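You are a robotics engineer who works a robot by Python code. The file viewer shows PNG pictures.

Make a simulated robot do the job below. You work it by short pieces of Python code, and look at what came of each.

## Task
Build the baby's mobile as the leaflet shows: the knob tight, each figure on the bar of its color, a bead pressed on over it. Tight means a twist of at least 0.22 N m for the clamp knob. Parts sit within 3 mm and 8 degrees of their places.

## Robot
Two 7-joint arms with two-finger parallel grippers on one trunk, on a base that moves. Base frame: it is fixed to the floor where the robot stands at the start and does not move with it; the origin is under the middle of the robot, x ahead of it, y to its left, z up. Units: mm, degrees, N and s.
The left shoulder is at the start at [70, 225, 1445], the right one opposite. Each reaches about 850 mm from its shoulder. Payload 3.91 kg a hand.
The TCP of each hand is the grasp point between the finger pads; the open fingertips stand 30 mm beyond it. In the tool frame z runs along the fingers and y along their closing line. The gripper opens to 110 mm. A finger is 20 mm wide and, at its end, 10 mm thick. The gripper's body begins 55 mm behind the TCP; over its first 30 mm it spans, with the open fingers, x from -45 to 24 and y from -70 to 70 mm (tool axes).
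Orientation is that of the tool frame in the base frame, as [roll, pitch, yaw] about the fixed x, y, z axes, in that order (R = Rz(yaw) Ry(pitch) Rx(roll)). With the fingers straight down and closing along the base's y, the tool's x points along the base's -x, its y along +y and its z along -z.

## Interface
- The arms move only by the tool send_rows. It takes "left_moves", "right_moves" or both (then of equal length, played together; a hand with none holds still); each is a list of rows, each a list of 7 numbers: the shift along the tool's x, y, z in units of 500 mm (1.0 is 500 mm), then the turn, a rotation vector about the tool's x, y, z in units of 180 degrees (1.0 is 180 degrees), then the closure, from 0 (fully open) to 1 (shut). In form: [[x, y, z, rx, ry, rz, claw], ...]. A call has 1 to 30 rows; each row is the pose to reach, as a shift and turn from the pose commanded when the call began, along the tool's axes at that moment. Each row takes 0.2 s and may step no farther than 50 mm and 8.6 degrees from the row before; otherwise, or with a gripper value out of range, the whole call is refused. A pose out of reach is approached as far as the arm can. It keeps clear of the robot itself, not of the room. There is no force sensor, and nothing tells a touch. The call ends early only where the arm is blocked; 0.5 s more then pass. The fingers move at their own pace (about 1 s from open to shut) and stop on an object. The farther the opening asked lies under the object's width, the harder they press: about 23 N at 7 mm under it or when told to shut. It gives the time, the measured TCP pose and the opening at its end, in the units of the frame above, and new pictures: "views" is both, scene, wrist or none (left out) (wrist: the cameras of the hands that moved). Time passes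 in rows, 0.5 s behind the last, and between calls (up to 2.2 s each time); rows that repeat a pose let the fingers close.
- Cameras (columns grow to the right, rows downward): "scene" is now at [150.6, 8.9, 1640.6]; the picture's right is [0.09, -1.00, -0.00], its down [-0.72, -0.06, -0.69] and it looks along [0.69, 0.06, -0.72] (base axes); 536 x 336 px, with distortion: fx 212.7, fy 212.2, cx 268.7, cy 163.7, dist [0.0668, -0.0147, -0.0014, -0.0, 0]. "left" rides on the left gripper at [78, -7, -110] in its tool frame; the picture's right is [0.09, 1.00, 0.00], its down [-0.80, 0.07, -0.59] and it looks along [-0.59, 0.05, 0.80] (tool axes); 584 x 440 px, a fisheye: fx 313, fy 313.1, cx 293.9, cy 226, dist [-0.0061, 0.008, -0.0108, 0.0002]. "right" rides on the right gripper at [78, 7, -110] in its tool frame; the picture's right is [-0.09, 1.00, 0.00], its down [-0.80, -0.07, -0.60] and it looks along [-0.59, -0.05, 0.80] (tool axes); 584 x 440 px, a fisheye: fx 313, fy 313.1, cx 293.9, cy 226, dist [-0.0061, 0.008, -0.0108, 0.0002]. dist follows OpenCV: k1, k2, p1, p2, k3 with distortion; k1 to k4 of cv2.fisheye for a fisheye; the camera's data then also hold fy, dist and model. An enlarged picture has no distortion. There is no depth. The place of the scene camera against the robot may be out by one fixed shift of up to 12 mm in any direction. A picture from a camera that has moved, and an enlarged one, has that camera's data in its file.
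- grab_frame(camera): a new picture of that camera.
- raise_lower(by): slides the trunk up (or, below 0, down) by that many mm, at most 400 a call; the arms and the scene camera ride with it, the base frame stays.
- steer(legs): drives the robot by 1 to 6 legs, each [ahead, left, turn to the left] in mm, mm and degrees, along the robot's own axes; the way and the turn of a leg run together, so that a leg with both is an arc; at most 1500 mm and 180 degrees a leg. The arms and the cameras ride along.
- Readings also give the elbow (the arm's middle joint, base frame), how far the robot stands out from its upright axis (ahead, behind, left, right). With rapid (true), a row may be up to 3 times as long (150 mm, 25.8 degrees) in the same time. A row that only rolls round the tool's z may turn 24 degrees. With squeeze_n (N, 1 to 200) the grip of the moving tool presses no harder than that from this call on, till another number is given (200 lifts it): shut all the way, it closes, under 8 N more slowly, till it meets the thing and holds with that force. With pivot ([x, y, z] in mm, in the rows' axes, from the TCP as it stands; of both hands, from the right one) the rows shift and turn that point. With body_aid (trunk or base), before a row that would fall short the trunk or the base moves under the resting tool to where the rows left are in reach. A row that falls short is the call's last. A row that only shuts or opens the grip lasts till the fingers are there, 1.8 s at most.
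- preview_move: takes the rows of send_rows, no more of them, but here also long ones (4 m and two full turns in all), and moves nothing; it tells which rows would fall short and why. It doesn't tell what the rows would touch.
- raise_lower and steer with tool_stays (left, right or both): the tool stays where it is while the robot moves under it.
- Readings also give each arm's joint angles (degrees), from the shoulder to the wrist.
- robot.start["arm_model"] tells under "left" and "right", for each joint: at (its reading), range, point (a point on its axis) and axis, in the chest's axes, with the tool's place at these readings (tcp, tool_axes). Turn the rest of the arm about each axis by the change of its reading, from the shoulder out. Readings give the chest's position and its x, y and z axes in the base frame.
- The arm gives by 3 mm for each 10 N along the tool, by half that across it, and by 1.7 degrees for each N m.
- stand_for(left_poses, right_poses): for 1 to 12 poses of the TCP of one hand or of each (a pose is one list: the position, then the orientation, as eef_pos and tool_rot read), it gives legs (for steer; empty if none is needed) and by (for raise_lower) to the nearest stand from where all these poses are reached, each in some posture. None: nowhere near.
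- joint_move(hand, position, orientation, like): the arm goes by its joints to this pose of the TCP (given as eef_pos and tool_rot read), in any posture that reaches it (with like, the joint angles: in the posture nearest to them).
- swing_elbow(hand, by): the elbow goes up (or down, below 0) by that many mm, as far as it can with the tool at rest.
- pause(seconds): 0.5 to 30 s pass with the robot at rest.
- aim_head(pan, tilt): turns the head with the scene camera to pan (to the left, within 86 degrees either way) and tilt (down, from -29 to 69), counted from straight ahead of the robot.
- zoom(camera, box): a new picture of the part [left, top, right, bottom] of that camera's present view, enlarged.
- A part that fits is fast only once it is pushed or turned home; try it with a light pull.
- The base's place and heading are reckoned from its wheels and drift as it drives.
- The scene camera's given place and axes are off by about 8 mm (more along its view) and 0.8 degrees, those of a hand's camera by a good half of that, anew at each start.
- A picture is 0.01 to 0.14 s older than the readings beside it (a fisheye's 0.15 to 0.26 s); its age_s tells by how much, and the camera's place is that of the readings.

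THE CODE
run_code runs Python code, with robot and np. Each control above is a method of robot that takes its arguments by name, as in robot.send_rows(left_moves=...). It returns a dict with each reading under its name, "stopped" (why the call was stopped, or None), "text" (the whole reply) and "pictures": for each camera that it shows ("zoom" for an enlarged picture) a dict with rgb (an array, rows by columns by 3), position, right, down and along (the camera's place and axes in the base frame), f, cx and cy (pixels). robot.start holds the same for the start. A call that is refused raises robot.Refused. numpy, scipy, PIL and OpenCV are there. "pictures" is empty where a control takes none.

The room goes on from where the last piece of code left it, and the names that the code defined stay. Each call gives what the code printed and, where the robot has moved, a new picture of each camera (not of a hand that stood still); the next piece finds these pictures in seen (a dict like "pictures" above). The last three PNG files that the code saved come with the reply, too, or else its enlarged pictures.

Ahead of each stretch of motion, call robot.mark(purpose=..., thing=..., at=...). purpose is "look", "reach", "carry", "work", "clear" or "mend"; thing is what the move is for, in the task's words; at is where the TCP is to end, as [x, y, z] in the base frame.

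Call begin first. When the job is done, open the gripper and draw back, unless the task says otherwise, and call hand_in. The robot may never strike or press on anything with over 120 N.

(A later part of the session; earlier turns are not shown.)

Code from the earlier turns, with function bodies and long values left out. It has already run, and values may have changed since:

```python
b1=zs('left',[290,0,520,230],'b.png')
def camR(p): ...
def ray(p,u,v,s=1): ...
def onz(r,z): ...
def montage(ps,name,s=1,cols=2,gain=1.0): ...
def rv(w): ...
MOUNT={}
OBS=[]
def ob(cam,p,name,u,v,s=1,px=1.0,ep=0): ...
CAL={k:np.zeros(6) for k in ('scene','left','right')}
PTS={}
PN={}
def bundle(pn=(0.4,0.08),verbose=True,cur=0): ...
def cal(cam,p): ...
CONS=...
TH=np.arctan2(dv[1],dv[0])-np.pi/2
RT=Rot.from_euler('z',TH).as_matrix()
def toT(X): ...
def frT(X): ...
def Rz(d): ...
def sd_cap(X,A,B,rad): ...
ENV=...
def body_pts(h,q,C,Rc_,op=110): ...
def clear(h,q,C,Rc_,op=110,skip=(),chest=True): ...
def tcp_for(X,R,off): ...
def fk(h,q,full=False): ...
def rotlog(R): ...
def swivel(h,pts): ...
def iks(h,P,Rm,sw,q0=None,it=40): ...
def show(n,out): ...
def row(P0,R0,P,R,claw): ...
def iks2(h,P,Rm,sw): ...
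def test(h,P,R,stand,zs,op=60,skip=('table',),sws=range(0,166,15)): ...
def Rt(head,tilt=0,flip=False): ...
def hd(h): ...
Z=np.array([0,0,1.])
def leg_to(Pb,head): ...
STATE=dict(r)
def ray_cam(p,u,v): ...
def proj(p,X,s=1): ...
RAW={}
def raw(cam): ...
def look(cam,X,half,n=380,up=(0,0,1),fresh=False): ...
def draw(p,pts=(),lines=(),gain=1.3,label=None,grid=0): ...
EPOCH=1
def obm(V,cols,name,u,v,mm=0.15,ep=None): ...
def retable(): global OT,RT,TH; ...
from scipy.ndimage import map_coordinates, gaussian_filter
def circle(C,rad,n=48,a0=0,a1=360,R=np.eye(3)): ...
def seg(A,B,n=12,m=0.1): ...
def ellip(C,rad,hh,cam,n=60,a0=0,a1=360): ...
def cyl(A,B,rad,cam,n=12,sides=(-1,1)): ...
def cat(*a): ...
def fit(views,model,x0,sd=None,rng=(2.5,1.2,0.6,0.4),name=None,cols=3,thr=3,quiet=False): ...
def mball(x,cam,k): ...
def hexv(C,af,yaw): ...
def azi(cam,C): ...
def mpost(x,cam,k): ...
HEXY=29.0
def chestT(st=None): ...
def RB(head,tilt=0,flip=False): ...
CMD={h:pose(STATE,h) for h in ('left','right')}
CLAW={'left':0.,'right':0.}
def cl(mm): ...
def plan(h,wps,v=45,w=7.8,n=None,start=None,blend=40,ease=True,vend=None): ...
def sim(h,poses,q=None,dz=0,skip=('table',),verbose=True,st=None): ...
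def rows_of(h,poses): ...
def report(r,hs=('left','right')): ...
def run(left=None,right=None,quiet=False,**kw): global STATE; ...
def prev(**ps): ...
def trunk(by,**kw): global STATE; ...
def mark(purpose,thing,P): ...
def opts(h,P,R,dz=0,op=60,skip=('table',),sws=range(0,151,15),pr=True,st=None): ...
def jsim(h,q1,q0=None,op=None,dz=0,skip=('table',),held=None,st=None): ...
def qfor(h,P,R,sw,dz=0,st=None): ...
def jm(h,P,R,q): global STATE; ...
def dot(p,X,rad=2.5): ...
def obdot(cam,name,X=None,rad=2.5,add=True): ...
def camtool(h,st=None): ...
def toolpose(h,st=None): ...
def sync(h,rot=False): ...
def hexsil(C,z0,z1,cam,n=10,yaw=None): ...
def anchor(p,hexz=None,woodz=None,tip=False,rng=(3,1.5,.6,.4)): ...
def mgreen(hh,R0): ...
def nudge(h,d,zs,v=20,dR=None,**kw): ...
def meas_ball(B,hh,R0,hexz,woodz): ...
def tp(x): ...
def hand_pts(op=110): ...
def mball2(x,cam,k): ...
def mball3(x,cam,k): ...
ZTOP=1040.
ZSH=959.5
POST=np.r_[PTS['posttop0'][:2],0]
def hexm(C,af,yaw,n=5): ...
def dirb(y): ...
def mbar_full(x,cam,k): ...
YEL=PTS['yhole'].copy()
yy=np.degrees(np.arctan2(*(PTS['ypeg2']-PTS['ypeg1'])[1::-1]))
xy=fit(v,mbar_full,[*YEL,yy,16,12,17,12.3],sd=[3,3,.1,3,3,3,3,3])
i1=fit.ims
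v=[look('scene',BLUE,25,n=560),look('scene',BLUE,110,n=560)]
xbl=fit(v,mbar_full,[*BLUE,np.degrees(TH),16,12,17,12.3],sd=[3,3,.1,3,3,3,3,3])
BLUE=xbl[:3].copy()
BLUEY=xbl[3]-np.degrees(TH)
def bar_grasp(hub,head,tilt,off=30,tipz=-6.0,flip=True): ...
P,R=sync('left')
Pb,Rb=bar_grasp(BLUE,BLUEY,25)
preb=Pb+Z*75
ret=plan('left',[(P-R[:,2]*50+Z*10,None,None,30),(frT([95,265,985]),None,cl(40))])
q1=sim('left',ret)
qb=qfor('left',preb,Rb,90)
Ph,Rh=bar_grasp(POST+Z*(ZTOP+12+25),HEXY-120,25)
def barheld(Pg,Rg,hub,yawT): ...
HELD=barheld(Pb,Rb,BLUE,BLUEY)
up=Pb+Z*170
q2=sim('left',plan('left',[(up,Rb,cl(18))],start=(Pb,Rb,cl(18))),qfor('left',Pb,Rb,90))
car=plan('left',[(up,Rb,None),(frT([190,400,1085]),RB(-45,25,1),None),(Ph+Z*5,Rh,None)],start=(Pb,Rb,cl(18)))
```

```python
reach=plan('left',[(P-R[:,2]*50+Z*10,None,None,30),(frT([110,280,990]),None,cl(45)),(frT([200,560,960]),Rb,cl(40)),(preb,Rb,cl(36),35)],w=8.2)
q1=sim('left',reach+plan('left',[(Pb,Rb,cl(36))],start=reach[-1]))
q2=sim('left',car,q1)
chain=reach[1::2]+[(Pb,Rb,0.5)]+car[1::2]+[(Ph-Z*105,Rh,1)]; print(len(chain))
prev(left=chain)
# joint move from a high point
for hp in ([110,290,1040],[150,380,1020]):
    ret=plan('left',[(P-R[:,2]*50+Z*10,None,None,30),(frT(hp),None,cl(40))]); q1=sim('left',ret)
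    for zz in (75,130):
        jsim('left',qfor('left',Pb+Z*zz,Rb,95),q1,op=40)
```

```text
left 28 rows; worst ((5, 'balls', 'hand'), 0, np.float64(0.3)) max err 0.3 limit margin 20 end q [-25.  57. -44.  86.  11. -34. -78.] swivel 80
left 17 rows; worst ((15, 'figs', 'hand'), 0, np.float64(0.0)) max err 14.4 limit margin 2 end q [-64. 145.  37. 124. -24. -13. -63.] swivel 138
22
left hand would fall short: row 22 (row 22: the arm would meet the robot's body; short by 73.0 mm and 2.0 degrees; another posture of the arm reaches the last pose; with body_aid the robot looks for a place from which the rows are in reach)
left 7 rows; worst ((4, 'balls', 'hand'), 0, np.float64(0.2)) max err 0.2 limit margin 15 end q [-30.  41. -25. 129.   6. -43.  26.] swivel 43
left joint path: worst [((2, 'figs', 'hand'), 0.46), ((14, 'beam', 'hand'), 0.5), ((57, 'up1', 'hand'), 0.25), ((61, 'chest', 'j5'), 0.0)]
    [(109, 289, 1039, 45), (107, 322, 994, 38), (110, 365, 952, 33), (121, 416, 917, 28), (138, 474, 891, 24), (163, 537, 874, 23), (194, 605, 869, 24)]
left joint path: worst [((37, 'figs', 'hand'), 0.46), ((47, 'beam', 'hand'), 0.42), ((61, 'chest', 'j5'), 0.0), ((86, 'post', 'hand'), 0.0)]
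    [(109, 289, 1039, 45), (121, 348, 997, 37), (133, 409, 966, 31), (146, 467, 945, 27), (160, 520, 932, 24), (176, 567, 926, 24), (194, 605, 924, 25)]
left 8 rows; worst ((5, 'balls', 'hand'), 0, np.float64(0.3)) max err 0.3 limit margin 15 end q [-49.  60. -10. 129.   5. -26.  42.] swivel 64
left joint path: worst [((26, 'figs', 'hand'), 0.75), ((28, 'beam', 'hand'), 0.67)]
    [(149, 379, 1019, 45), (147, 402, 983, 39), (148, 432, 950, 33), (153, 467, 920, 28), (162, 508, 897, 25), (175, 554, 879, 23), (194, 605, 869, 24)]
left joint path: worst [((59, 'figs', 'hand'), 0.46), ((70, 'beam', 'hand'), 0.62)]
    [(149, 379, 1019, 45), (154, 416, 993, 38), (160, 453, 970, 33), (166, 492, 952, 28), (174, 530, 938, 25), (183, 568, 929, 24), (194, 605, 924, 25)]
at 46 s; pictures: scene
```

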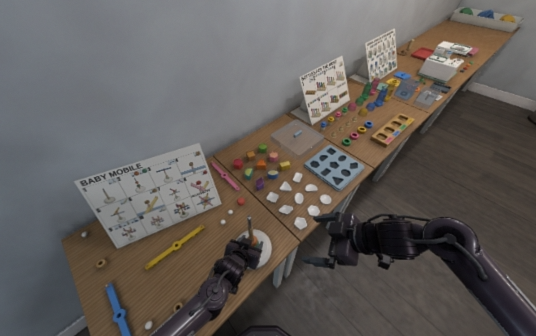

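```python
def sl(Ra,Rb_,t): return Ra@rv(t*rotlog(Ra.T@Rb_))
R0_=CMD['left'][1]
reach=plan('left',[(P-R[:,2]*50+Z*10,None,None,30),(frT([115,285,990]),sl(R0_,Rb,0.2),cl(45)),(frT([200,560,960]),sl(R0_,Rb,0.88),cl(40)),(preb,Rb,cl(36),35)],w=8.2)
sim('left',reach); prev(left=reach)
mark('reach','blue bar',Pb)
r=run(left=reach)
P,R=sync('left'); print(P-preb,np.degrees(rotlog(R@Rb.T)))
def mbar(x,cam,k,d=(-1,1),L=100):
    C=np.array([x[0],x[1],x[2]]); e=dirb(x[3]); n=np.cross(Z,e)
    parts=[hexm(C,12.27,x[3]),circle(C,17,10,x[3]+45,x[3]+135),circle(C,17,10,x[3]+225,x[3]+315)]
    for s in d: parts+=[seg(C+s*22*e-n*8.85,C+s*L*e-n*8.85,14),seg(C+s*22*e+n*8.85,C+s*L*e+n*8.85,14)]
    return cat(*parts)
v=[look('left',BLUE,25,n=560),look('left',BLUE,110,n=560)]
xbl2=fit(v,mbar,xbl[:4],sd=[3,3,.3,3],name='a.png'); print(xbl2-xbl[:4])
```

```text
left 20 rows; worst ((5, 'balls', 'hand'), 0, np.float64(0.0)) max err 0.2 limit margin 20 end q [-36.  71. -36. 104.   9. -40. -70.] swivel 90
every row is in reach
t 51.3 stopped None chest z 1445.4
  left T [196.58 606.01 872.  ] err [1.38 2.07 2.81] [ 0.24  0.29 -0.12] open 47.3 q [-34.  73. -40. 105.  10. -41. -69.] sw 92
[1.14 2.24 2.37] [ 0.21  0.2  -0.14]
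fit [543.81 433.45 773.01  35.39] inliers [(30, 106, 0.11), (82, 106, 0.06)]
[1.49 1.1  0.01 0.  ]
at 51 s; pictures: scene, left, a.png
```

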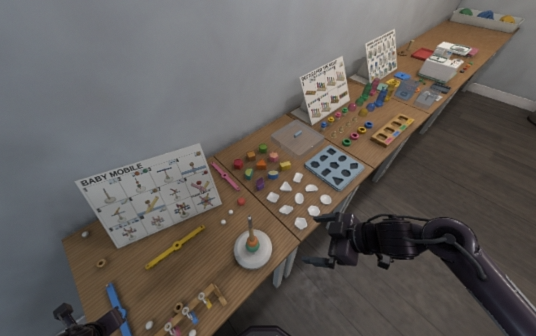

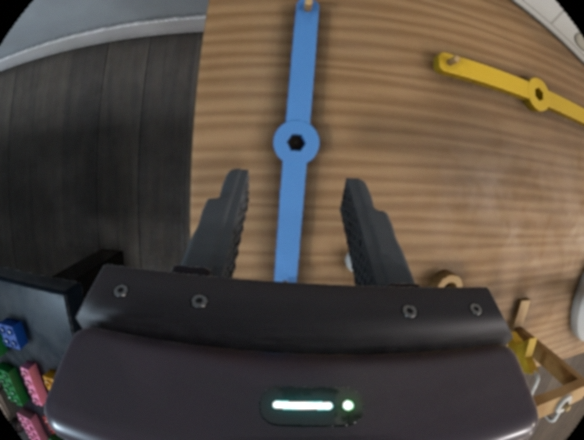

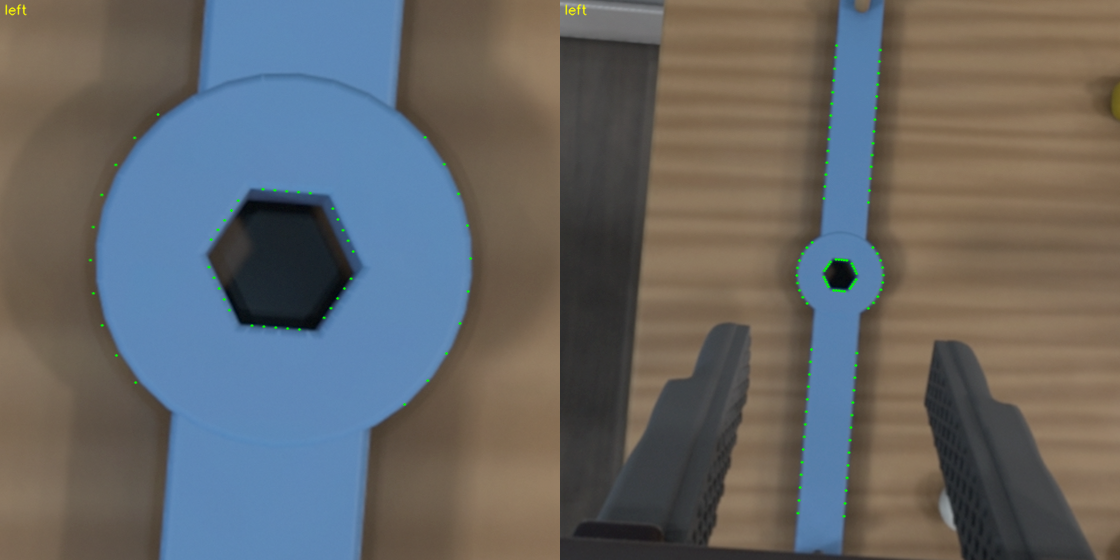

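```python
print(robot.grab_frame(camera='left')['text'])
names=['yhole','ypeg2','rp1']; FP=BLUE+RT@hd(BLUEY)*110+Z*11.5
V=[look('left',PTS['yhole'],15),look('left',PTS['ypeg2'],15),look('left',BLUE,15),look('left',FP,15),look('scene',FP,15),look('scene',BLUE,15),look('scene',PTS['ypeg2'],15),look('right',PTS['ypeg2'],15),look('right',PTS['yhole'],15)]
montage([draw(p,[X]) for p,X in zip(V,[PTS['yhole'],PTS['ypeg2'],BLUE,FP,FP,BLUE,PTS['ypeg2'],PTS['ypeg2'],PTS['yhole']])],'a.png',cols=3)
```

```text
taken
at 51 s; pictures: a.png
```

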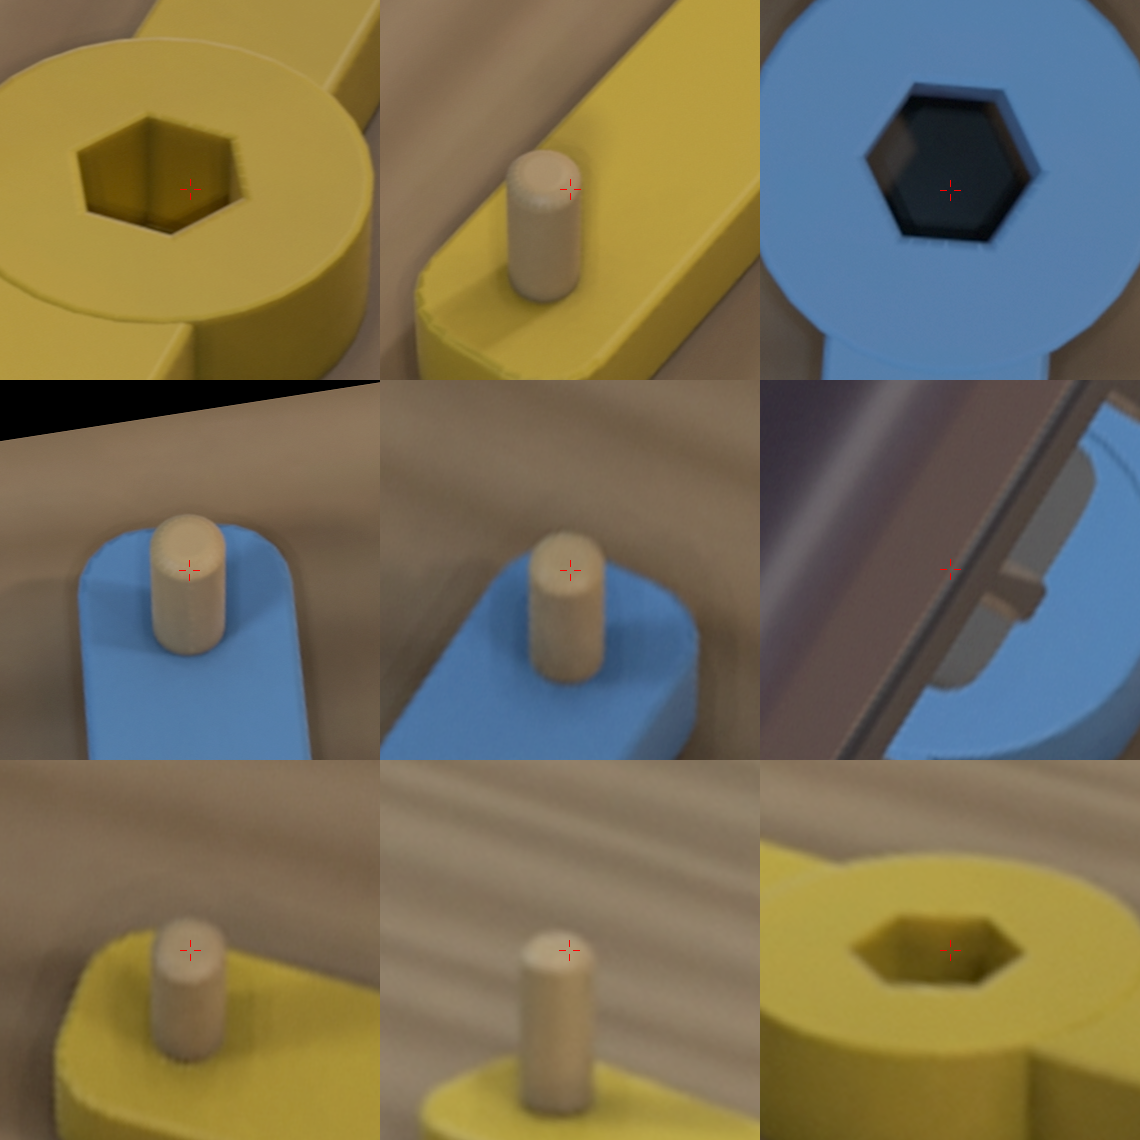

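```python
for nm,u,v in [('yhole',161,175),('ypeg2',544,175),('bluehub',952,163),('bluepeg',188,545),('bluepeg',567,560),('ypeg2',189,947),('ypeg2',557,945),('yhole',937,951)]: obm(V,3,nm,u,v,0.2)
ob('left',b1,'bluehub',546,893,2,px=1.5)
CONS.append(lambda P:[(P['bluehub'][2]-P['yhole'][2])/0.2,(P['bluepeg'][2]-P['ypeg2'][2])/0.3,(np.linalg.norm((P['bluepeg']-P['bluehub'])[:2])-110)/0.3])
def rebundle():
    bundle(cur=EPOCH,pn=(0.7,0.12),verbose=False); retable()
    for c_ in CAL: print(c_,CAL[c_][:3],np.degrees(CAL[c_][3:]))
    KR={o['key']:o['R'] for o in OBS}
    for k,w in list(PN.items())[-4:]: print(k[0],np.array(k[1:4]),'world',KR[k]@w[:3],np.degrees(KR[k]@w[3:]))
rebundle()
for k in ('beadA','yhole','bluehub','bluepeg','posttop0','rp1'): print(k,PTS[k])
```

```text
scene [9.48 4.89 4.2 ] [-0.77  0.4  -0.4 ]
left [-1.45 -1.99  1.35] [0.09 0.05 0.01]
right [ 0.81 -0.75 -0.65] [0.23 0.4  0.35]
scene [ 390.8  -10.3 1637. ] world [-0.03 -0.06  0.01] [-0.01  0.01 -0.01]
left [ 524.7  429.1 1003.8] world [-0.63 -0.35  0.08] [ 0.04  0.11 -0.08]
right [ 522.  -296.9 1098.6] world [ 0.15 -0.01 -0.01] [-0.04 -0.06 -0.02]
scene [ 389.8   -9.8 1638.1] world [ 0.    0.01 -0.02] [-0.01 -0.    0.02]
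beadA [465.55 199.51 775.51]
yhole [745.97 294.14 771.82]
bluehub [542.89 433.26 771.81]
bluepeg [632.56 496.6  785.12]
posttop0 [ 697.34   -2.89 1039.92]
rp1 [536.2  154.32 898.47]
at 51 s; pictures: none, as the robot has not moved
```

```python
def camtp(h):
    p=RAW[h] if h in RAW else raw(h); R=camR(p)@MOUNT[h][1].T; return p['position']-R@MOUNT[h][0],R
def syncc(h):
    P,R=camtp(h); CMD[h]=(P,CMD[h][1]); return P,R
_plan0=plan
def plan(h,wps,**kw):
    out=_plan0(h,wps,**kw); c0=(kw.get('start') or (0,0,CLAW[h]))[2]; lv=[c0]+[x[2] for x in wps if x[2] is not None]; k=0; res=[]
    for P,R,c in out:      # the opening changes in steps, not in small creeps
        while k<len(lv)-1 and (abs(lv[k+1]-lv[k])<1e-9 or (c-lv[k])*np.sign(lv[k+1]-lv[k])>1e-6):
            k+=1
            if abs(lv[k]-lv[k-1])>1e-9 and (c-lv[k])*np.sign(lv[k]-lv[k-1])<0: break
        res.append((P,R,lv[k]))
    res[-1]=(res[-1][0],res[-1][1],lv[-1]); return res
POST=np.r_[PTS['posttop0'][:2],0]; PT=POST+Z*ZTOP
v=[look('left',BLUE,25,n=560),look('left',BLUE,110,n=560)]
xbl2=fit(v,mbar,[*xbl2[:2],771.8,xbl2[3]],sd=[3,3,.01,3]); BLUE=xbl2[:3].copy(); BLUEY=xbl2[3]-np.degrees(TH)
P,R=syncc('left')
Pb,Rb=bar_grasp(BLUE,BLUEY,25,tipz=-5); print(Pb-P,np.degrees(rotlog(Rb@R.T)))
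pl=plan('left',[(Pb+Z*20,None,cl(36),30),(Pb,None,None,14)]); sim('left',pl,skip=()); print([round(110*(1-x[2])) for x in pl])
run(left=pl+[(Pb,pl[-1][1],1.0)],squeeze_n=200)
P,R=camtp('left'); print(P-Pb)
v=[look('left',BLUE,25,n=560),look('left',BLUE,110,n=560)]
xh=fit(v,lambda x,c,k:mbar(x,c,k,d=(1,)),xbl2,sd=[3,3,.01,3],name='a.png'); print(xh-xbl2)
HUB=R.T@(xh[:3]-P); print('hub in tool',HUB,'yaw rel',xh[3]-np.degrees(np.arctan2(R[1,2],R[0,2])))
```

```text
fit [544.05 433.68 771.8   35.28] inliers [(45, 106, 0.07), (86, 106, 0.1)]
[  0.58  -0.95 -77.12] [-0.19 -0.11  0.06]
left 5 rows; worst ((4, 'table', 'hand'), 4, np.float64(0.1)) max err 0.1 limit margin 34 end q [-25.  57. -44.  86.  11. -34. -79.] swivel 80
[36, 36, 36, 36, 36]
t 54.3 stopped None chest z 1445.4
  left T [196.45 603.03 793.4 ] err [ 2.09 -1.33 -0.59] [-0.06  0.08 -0.18] open 17.0 q [-25.  57. -44.  86.  11. -34. -79.] sw 80
[ 2.21  0.76 -0.73]
fit [543.86 433.12 771.8   35.61] inliers [(50, 78, 0.05), (64, 78, 0.11)]
[-0.19 -0.56 -0.    0.33]
hub in tool [27.17 -0.31 36.31] yaw rel 0.25043548804048754
at 54 s; pictures: scene, left, a.png
```

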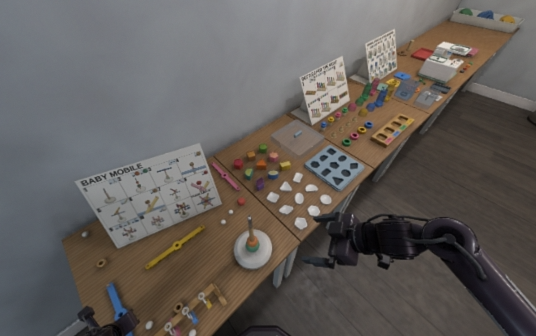

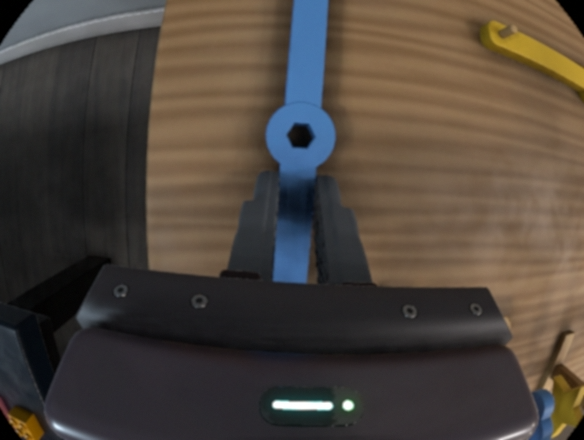

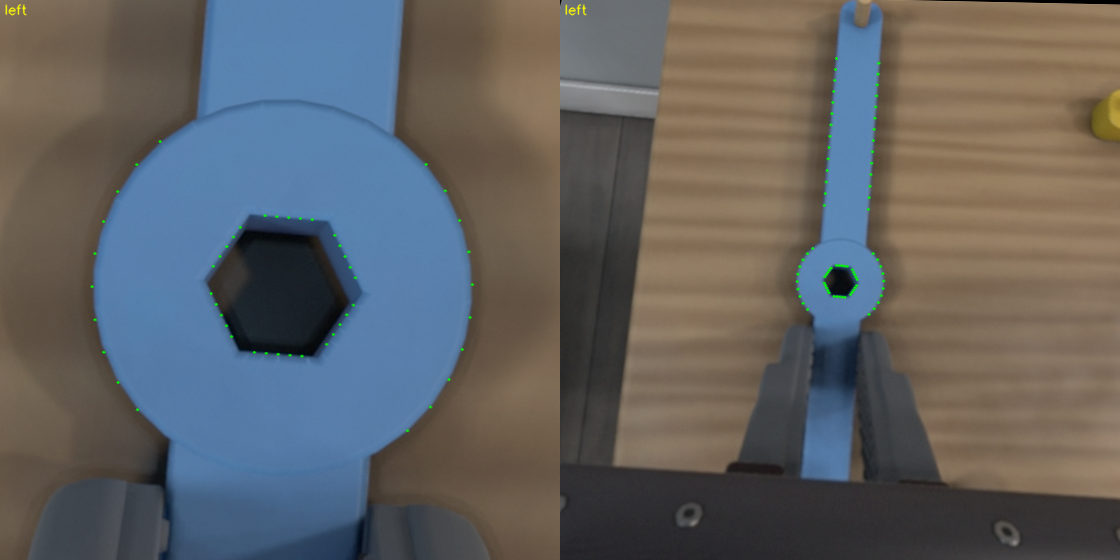

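```python
P,R=syncc('left'); Rcm=CMD['left'][1]
def hubpose(hubpos,head,tilt,HUB): 
    R=RB(head,tilt,True); return hubpos-R@HUB,R
Ph,Rh=hubpose(POST+Z*(ZTOP+12+7),HEXY-120,25,HUB)
HELD=barheld(P,R,P+R@HUB,BLUEY)
def heldclear(poses,HELD,skip=('table',)):
    w=[]
    for k,(P_,R_,c) in enumerate(poses):
        X=toT(HELD[:,:3]@R_.T+P_)
        w+=[(round((f(X)-HELD[:,3]).min()),n,k) for n,f in ENV.items() if n not in skip]
    d={}
    for x in sorted(w): d.setdefault(x[1],x)
    print('   held',list(d.values())[:3])
for m1,m2 in (([260,540,930],[230,330,1100]),([300,520,900],[280,300,1080]),([230,500,960],[170,330,1110]),([250,480,880],[260,280,1000])):
    car=plan('left',[(P+Z*30,None,None,25),(frT(m1),RB(-15,25,1),None),(frT(m2),RB(-65,25,1),None),(Ph+Z*22,Rh,None),(Ph,Rh,None,14)])
    sim('left',[(a_,b_,cl(18)) for a_,b_,c_ in car]); heldclear(car,HELD); prev(left=car[1::2]+[(Ph-Z*87,Rh,1)])
```

```text
left 18 rows; worst ((18, 'figs', 'hand'), 0, np.float64(0.0)) max err 0.2 limit margin 2 end q [ 29.  37. -44. 113. -78. -42. -96.] swivel 66
   held [(2, 'post', 17), (18, 'figs', 0), (63, 'up2', 0)]
every row is in reach
left 19 rows; worst ((18, 'figs', 'hand'), 0, np.float64(0.0)) max err 0.2 limit margin 3 end q [ 30.  37. -45. 113. -77. -42. -95.] swivel 67
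   held [(2, 'post', 18), (18, 'figs', 0), (46, 'leaf', 5)]
every row is in reach
left 18 rows; worst ((18, 'figs', 'hand'), 0, np.float64(0.0)) max err 0.3 limit margin 2 end q [ 30.  37. -44. 113. -77. -42. -96.] swivel 66
   held [(2, 'post', 17), (18, 'figs', 0), (55, 'beam', 3)]
every row is in reach
left 18 rows; worst ((18, 'figs', 'hand'), 0, np.float64(0.0)) max err 0.2 limit margin 3 end q [ 30.  37. -44. 113. -77. -42. -96.] swivel 66
   held [(2, 'post', 17), (18, 'figs', 0), (63, 'up2', 0)]
every row is in reach
at 54 s; pictures: scene
```

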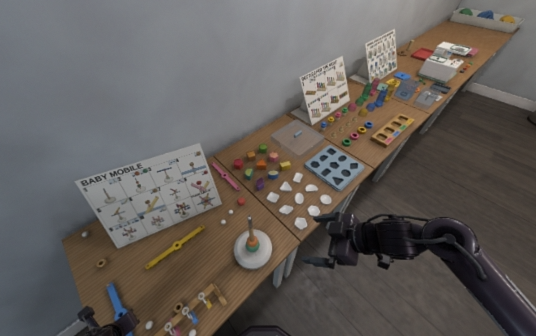

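```python
car=plan('left',[(P+Z*30,None,None,25),(frT([260,540,930]),RB(-15,25,1),None),(frT([230,330,1100]),RB(-65,25,1),None),(Ph+Z*20,Rh,None),(Ph,Rh,None,12)])
mark('carry','blue bar',Ph-Z*87)
r=run(left=car)
P,R=camtp('left'); print(P-Ph); H=P+R@HUB
v=[look('left',H,22,n=560),look('right',H-Z*15,40,n=560),look('scene',H-Z*10,35,n=560),look('right',H-Z*15,135,n=560)]
montage([draw(p,[H,PT]) for p in v],'a.png')
```

```text
t 58.3 stopped None chest z 1445.2
  left T [ 104.21  199.58 1079.  ] err [-0.03 -2.45 -1.42] [0.06 0.26 0.07] open 17.0 q [ 41.  43. -59. 116. -70. -37. -90.] sw 78
[-0.88 -2.53 -0.83]
at 58 s; pictures: scene, left, a.png
```

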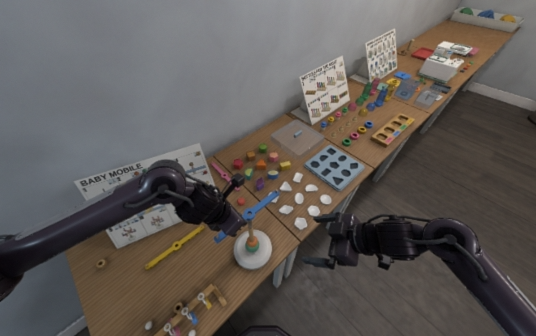

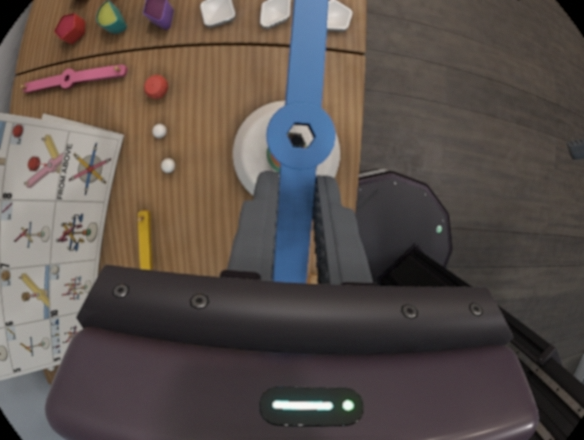

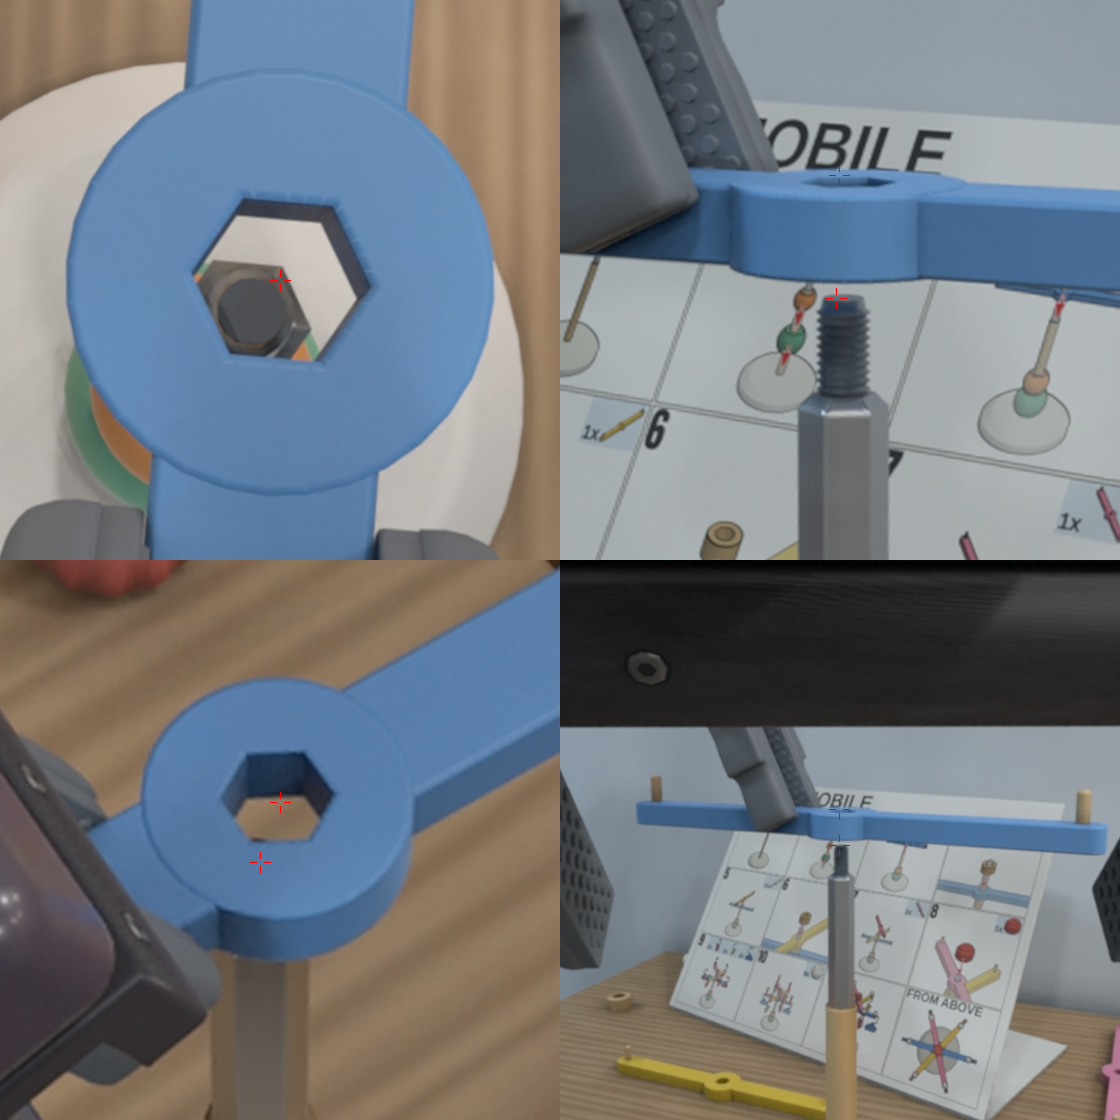

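```python
def hubfit(p,H,yaw): 
    return fit([p],lambda x,c,k:cat(hexm(np.r_[x[:2],H[2]],12.4,x[2]),circle(np.r_[x[:2],H[2]],16.9,12,x[2]+45,x[2]+135),circle(np.r_[x[:2],H[2]],16.9,12,x[2]+225,x[2]+315)),[*H[:2],yaw],sd=[5,5,5],quiet=True,rng=(1.5,.8,.4))
def tipfit(p,X0):
    return np.r_[fit([p],lambda x,c,k:circle(np.r_[x[:2],ZTOP],2.85,24),X0[:2],sd=[3,3],quiet=True,rng=(.6,.4,.3)),ZTOP]
yawb=np.degrees(np.arctan2(R[1,2],R[0,2]))
vl=look('left',H,12,n=560)
xh=hubfit(v[0],np.r_[H[:2],ZTOP+17.6],yawb); i1=fit.ims
t0=onz(ray(cal('left',v[0]),250,311),ZTOP); tp_=tipfit(v[0],t0); i2=fit.ims
print('hub-tip',xh[:2]-tp_[:2],'T',RT.T@np.r_[xh[:2]-tp_[:2],0],'tip-POST',tp_-PT,'bar yaw T',xh[2]-np.degrees(TH),yawb-np.degrees(TH))
def postfit(vs,hexz,woodz,sdy=5):
    def m(x,cam,k):
        C=np.r_[x[:2],0]; hv=hexv(C,11.5,x[2]+np.degrees(TH)); a0=(HEXY+np.degrees(TH)+30+60*np.arange(6)-azi(cam,POST)+180)%360-180
        ps=[seg(hv[i]+Z*hexz[0],hv[i]+Z*hexz[1],10,0) for i in range(6) if abs(a0[i])<118] if hexz else []
        if woodz: ps.append(cyl(C+Z*woodz[0],C+Z*woodz[1],7.87,cam))
        return cat(*ps)
    return fit(vs,m,[*POST[:2],HEXY],sd=[5,5,sdy],rng=(2,1,.6,.4))
vs=[look('right',POST+Z*975,45,n=560),look('scene',POST+Z*965,30,n=560)]
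xp=postfit(vs,(965,1000),(930,950)); print(xp[:2]-POST[:2],xp[2])
montage(i1+i2+fit.ims,'a.png')
```

```text
hub-tip [-0.45 -2.01] T [-1.55 -1.36  0.  ] tip-POST [-0.61 -0.72  0.  ] bar yaw T -90.85791276123847 -91.54419335928165
fit [698.62  -2.59  27.9 ] inliers [(55, 64, 0.05), (57, 64, 0.06)]
[1.28 0.3 ] 27.90157331042893
at 58 s; pictures: a.png
```

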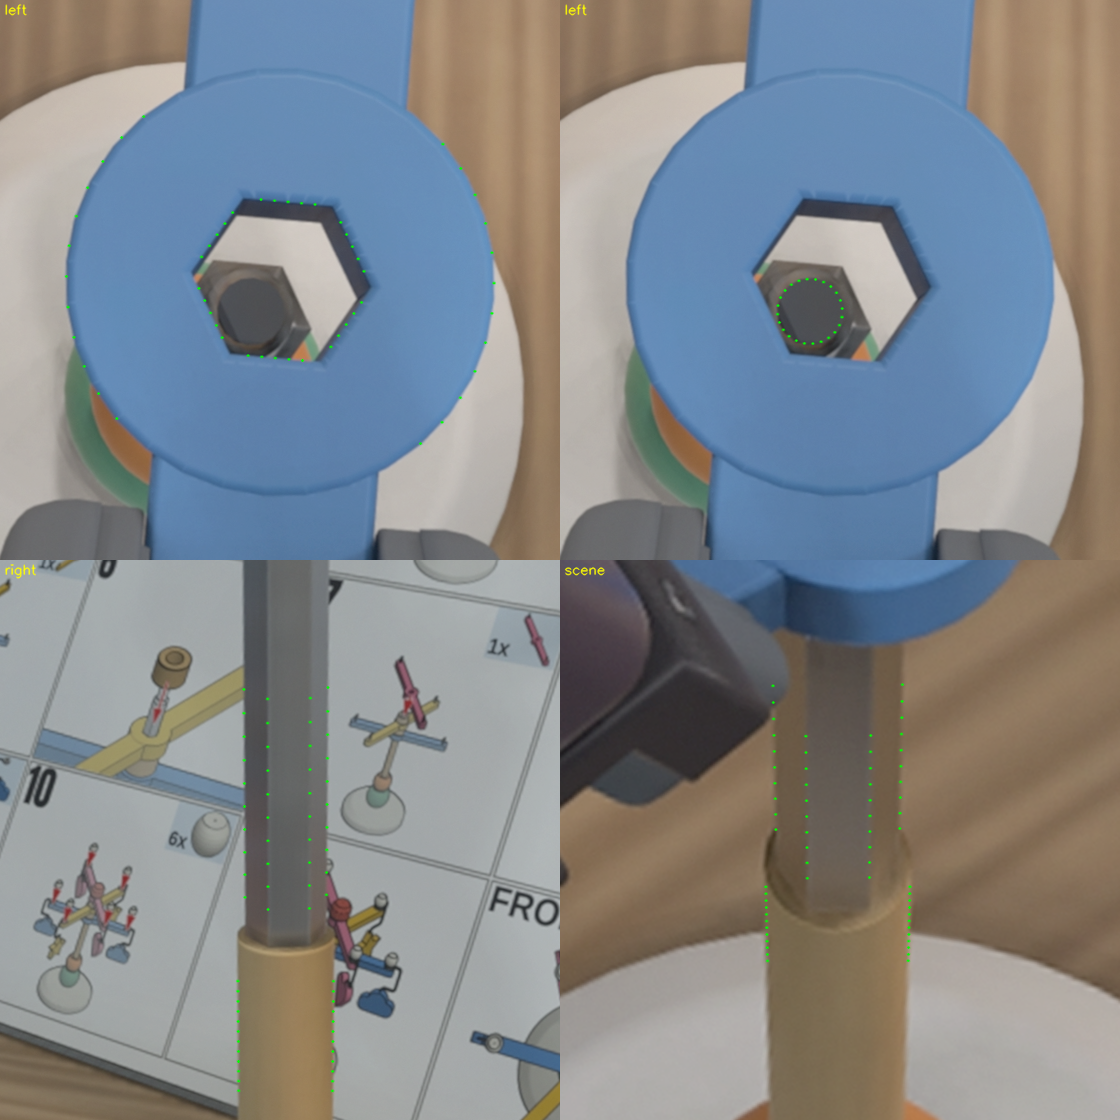

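```python
POST=np.r_[xp[:2],0]; PT=POST+Z*ZTOP; HEXY=28.3
d=-np.r_[xh[:2]-tp_[:2],0]
pl=nudge('left',d,-16,v=8); print(len(pl))
r=run(left=pl)
def hubcheck(h='left',dz=None,tipguess=None,oc='right'):
    P,R=camtp(h); H=P+R@HUB; v=[look(h,H,22,n=560),look(oc,H-Z*15,40,n=560)]
    if dz is not None: H[2]=ZTOP+dz
    xh=hubfit(v[0],H,np.degrees(np.arctan2(R[1,2],R[0,2]))); i1=fit.ims[0]
    # the tip: dark disc inside the hole
    g=gaussian_filter(v[0]['rgb'].astype(float),(1.5,1.5,0)); gr=np.linalg.norm(np.stack(np.gradient(g,axis=(0,1))),axis=(0,3))
    pc=cal(h,v[0]); best=[]
    for dx in np.arange(-3.5,3.6,.25):
        for dy in np.arange(-3.5,3.6,.25):
            X=np.r_[xh[0]+dx,xh[1]+dy,ZTOP]; a_=proj(pc,circle(X,2.85,24)[0]); b_=proj(pc,np.vstack([circle(X,2.2,16)[0],circle(X,1.2,8)[0]]))
            best.append((np.minimum(map_coordinates(gr,a_.T[::-1],order=1),6).mean()-3*map_coordinates(gr,b_.T[::-1],order=1).mean(),dx,dy))
    s,dx,dy=max(best); t_=tipfit(v[0],np.r_[xh[0]+dx,xh[1]+dy,ZTOP])
    im=draw(v[0],lines=[hexm(np.r_[xh[:2],H[2]],12.4,xh[2])[0],circle(t_,2.85,24)[0]])
    montage([im,draw(v[1],[H,PT])],'a.png'); d=np.r_[xh[:2]-t_[:2],0]
    print('hub z',H[2],'hub-tip',d[:2],'T',(RT.T@d)[:2],'tip-POST',(t_-PT)[:2],'yaw T',xh[2]-np.degrees(TH),'cam err',P-CMD[h][0]); return d
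d=hubcheck()
```

```text
4
t 59.3 stopped None chest z 1445.2
  left T [ 106.36  201.85 1062.  ] err [-0.08 -1.37 -2.42] [-0.05  0.07  0.12] open 17.0 q [ 39.  44. -60. 114. -66. -37. -94.] sw 78
hub z 1042.6739047591145 hub-tip [-0.5   0.76] T [0.05 0.91] tip-POST [-1.97  0.26] yaw T -90.89864283857416 cam err [-1.52 -0.53 -0.38]
at 59 s; pictures: scene, left, a.png
```

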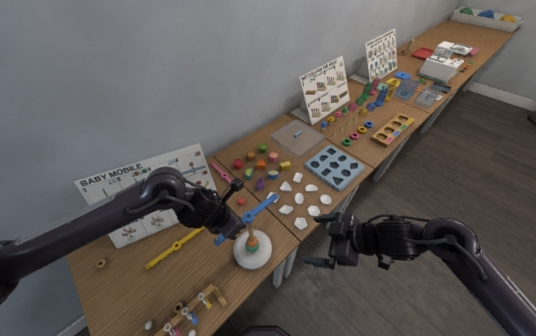

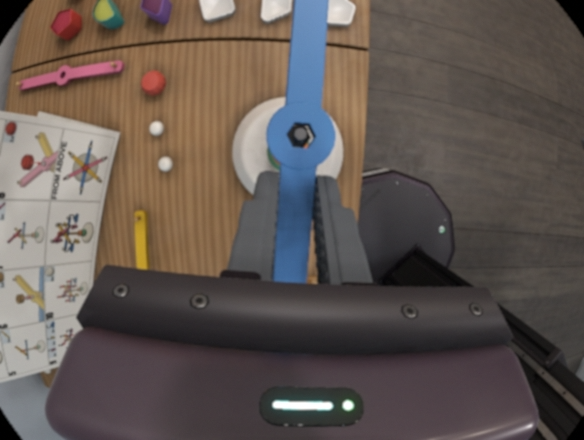

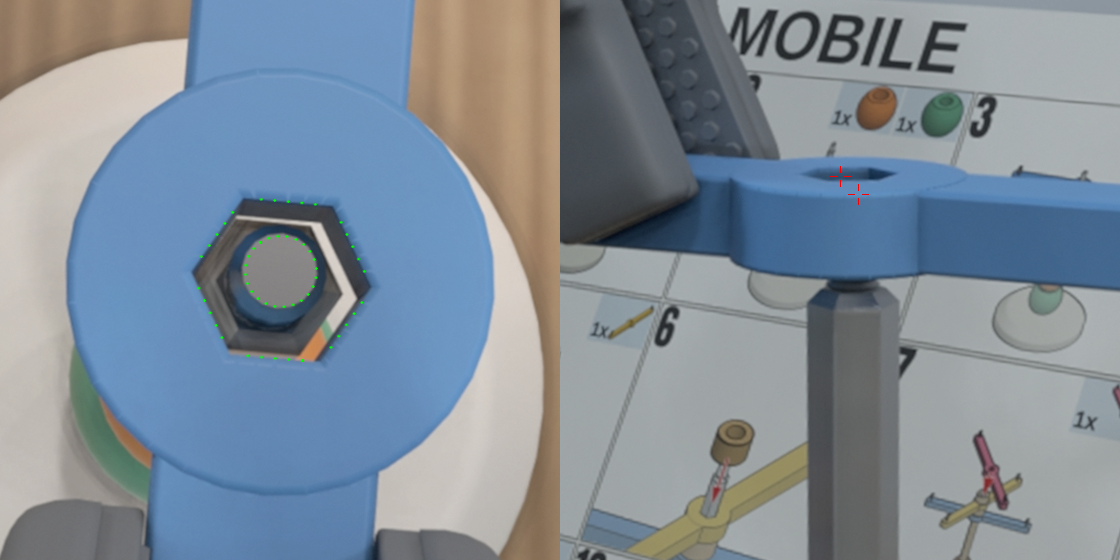

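```python
P0,R0_=CMD['left']; dd=-d*0.8
pl=plan('left',[(P0+dd-Z*2,None,None,3),(P0+dd-Z*12,None,None,5),(P0+dd-Z*70,None,None,13)]); print(len(pl))
r=run(left=pl)
P,R=camtp('left'); H=P+R@HUB; print(H-POST)
v=[look('left',H,30,n=560),look('right',POST+Z*970,30,n=560),look('scene',H,35,n=560),look('right',H,135,n=560)]
montage([draw(p,[H,POST+Z*ZSH]) for p in v],'a.png')
```

```text
9
t 61.4 stopped None chest z 1445.5
  left T [105.34 201.48 993.4 ] err [-1.08 -1.66 -1.02] [0.08 0.06 0.26] open 17.0 q [  34.   43.  -65.  106.  -50.  -38. -108.] sw 78
[ -2.33  -0.13 971.6 ]
at 61 s; pictures: scene, left, a.png
```

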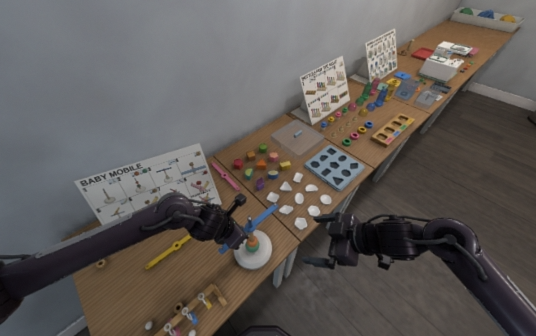

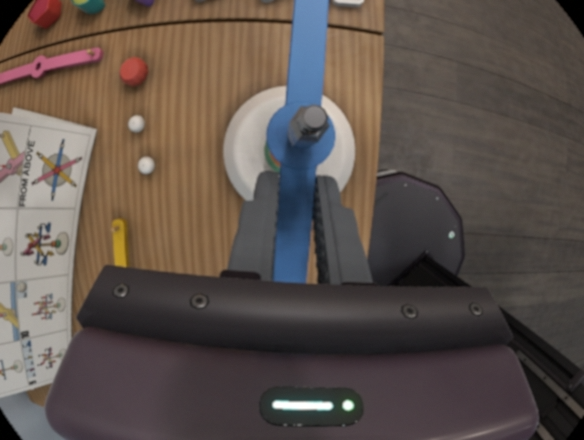

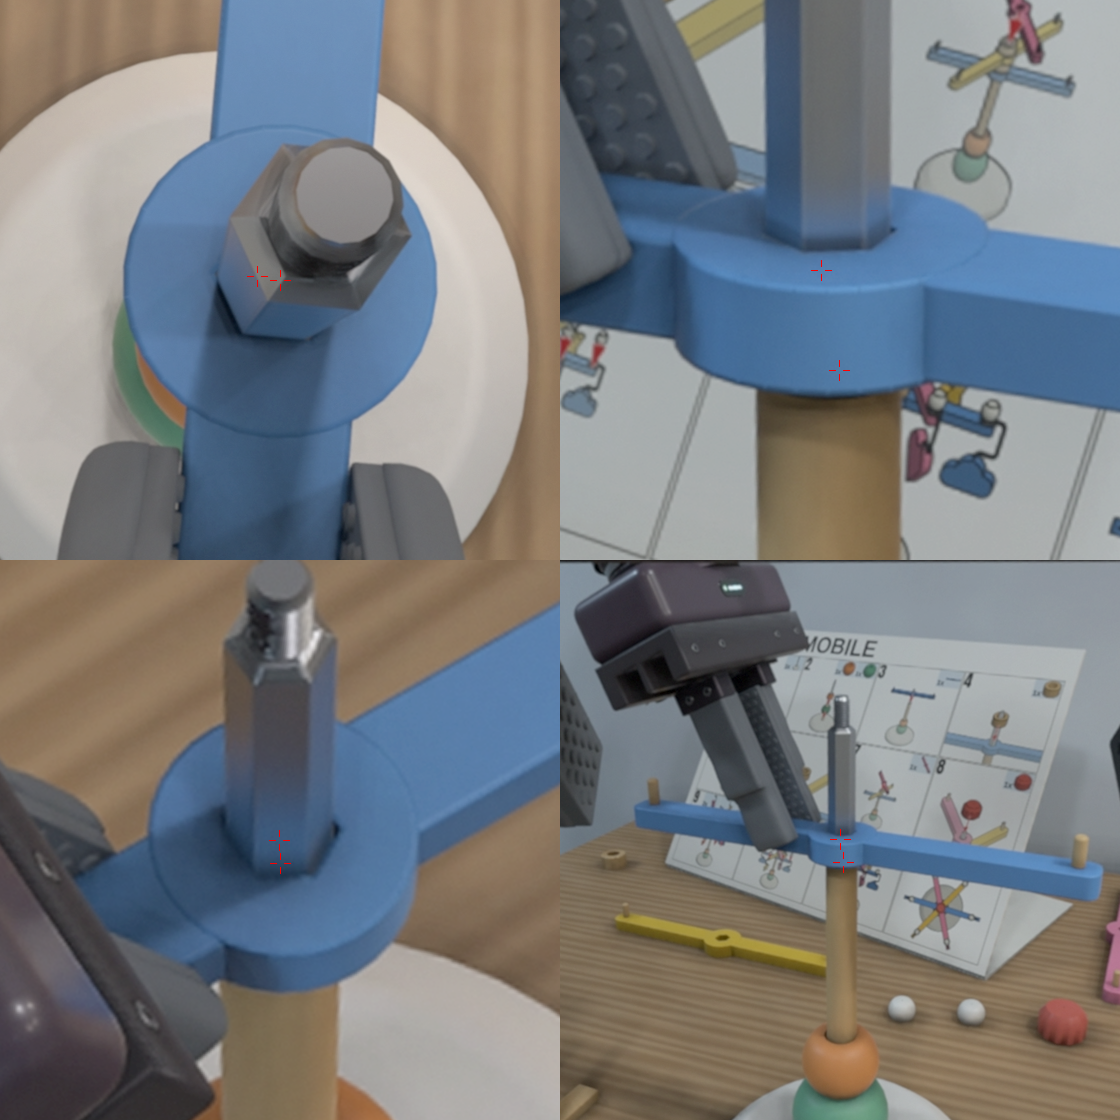

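```python
p=look('right',POST+Z*1000,52,n=1000)
pa=anchor(p,(990,1018),tip=True,rng=(5,2,.6,.4))
def hubz(pa,z0):
    def m(x,cam,k):
        C=POST+Z*x[0]; az=azi(cam,C)
        return cat(circle(C,16.9,14,az-45,az+20),circle(C-Z*x[1],16.9,14,az-45,az+20))
    return fit([pa],m,[z0,12],sd=[9,2],rng=(3,1.5,.6))
print(hubz(pa,973)); montage([draw(pa,[PT,POST+Z*ZSH],[circle(POST+Z*ZSH,7.9)[0]])],'a.png'); print(RAW['right']['position'],STATE['right_eef_pos'],STATE['right_tool_rot'])
```

```text
anchor right [-1.22  1.98]
fit [975.55  11.92] inliers [(7, 28, 0.1)]
[975.55  11.92]
[ 523.6 -297.1 1098.4] [594.4, -183.5, 1075.1] [-179.8, 44.7, -119.2]
at 61 s; pictures: a.png
```

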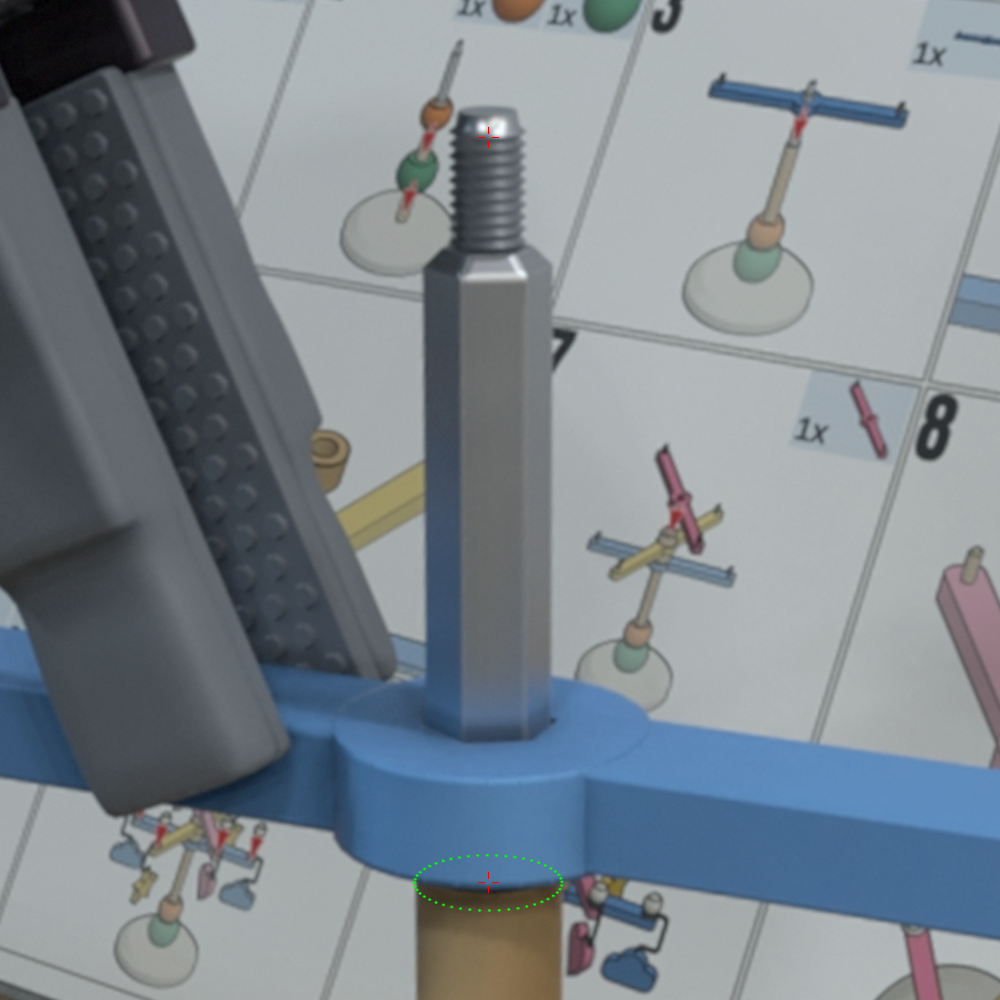

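```python
P0,R0_=CMD['left']
pl=plan('left',[(P0+[1.0,0,-3.5],None,None,3)])
r=run(left=pl+[(pl[-1][0],R0_,cl(44))])
p=look('right',POST+Z*1000,52,n=1000)
montage([draw(p,[PT,POST+Z*970.5])],'a.png')
SP2=PTS['sp2'].copy(); SP1=frT([126,462,777])
V=[look('scene',SP1,22,n=560),look('scene',SP2,22,n=560)]
def mspacer(x,cam,k):
    C=x[:3]; az=azi(cam,C); return cat(circle(C,x[3],20,az+100,az+260),circle(C,x[4],24),circle(C-Z*x[5],x[3],14,az-60,az+60))
xs1=fit(V[:1],mspacer,[*SP1,14,7.3,16],sd=[5,5,.1,1,1,2],rng=(4,2,1,.5)); i1=fit.ims
xs2=fit(V[1:],mspacer,[*SP2,14,7.3,16],sd=[5,5,.1,1,1,2]); montage(i1+fit.ims,'b.png')
```

```text
t 63.1 stopped None chest z 1445.1
  left T [105.77 199.68 989.9 ] err [-0.68 -2.86 -1.02] [0.3 0.1 0.2] open 43.9 q [  34.   42.  -65.  105.  -49.  -38. -109.] sw 78
fit [537.51 251.85 777.    13.76   7.31   6.38] inliers [(48, 58, 0.04)]
fit [714.33 550.73 775.61  13.67   7.33  15.7 ] inliers [(52, 58, 0.04)]
at 63 s; pictures: scene, left, a.png, b.png
```

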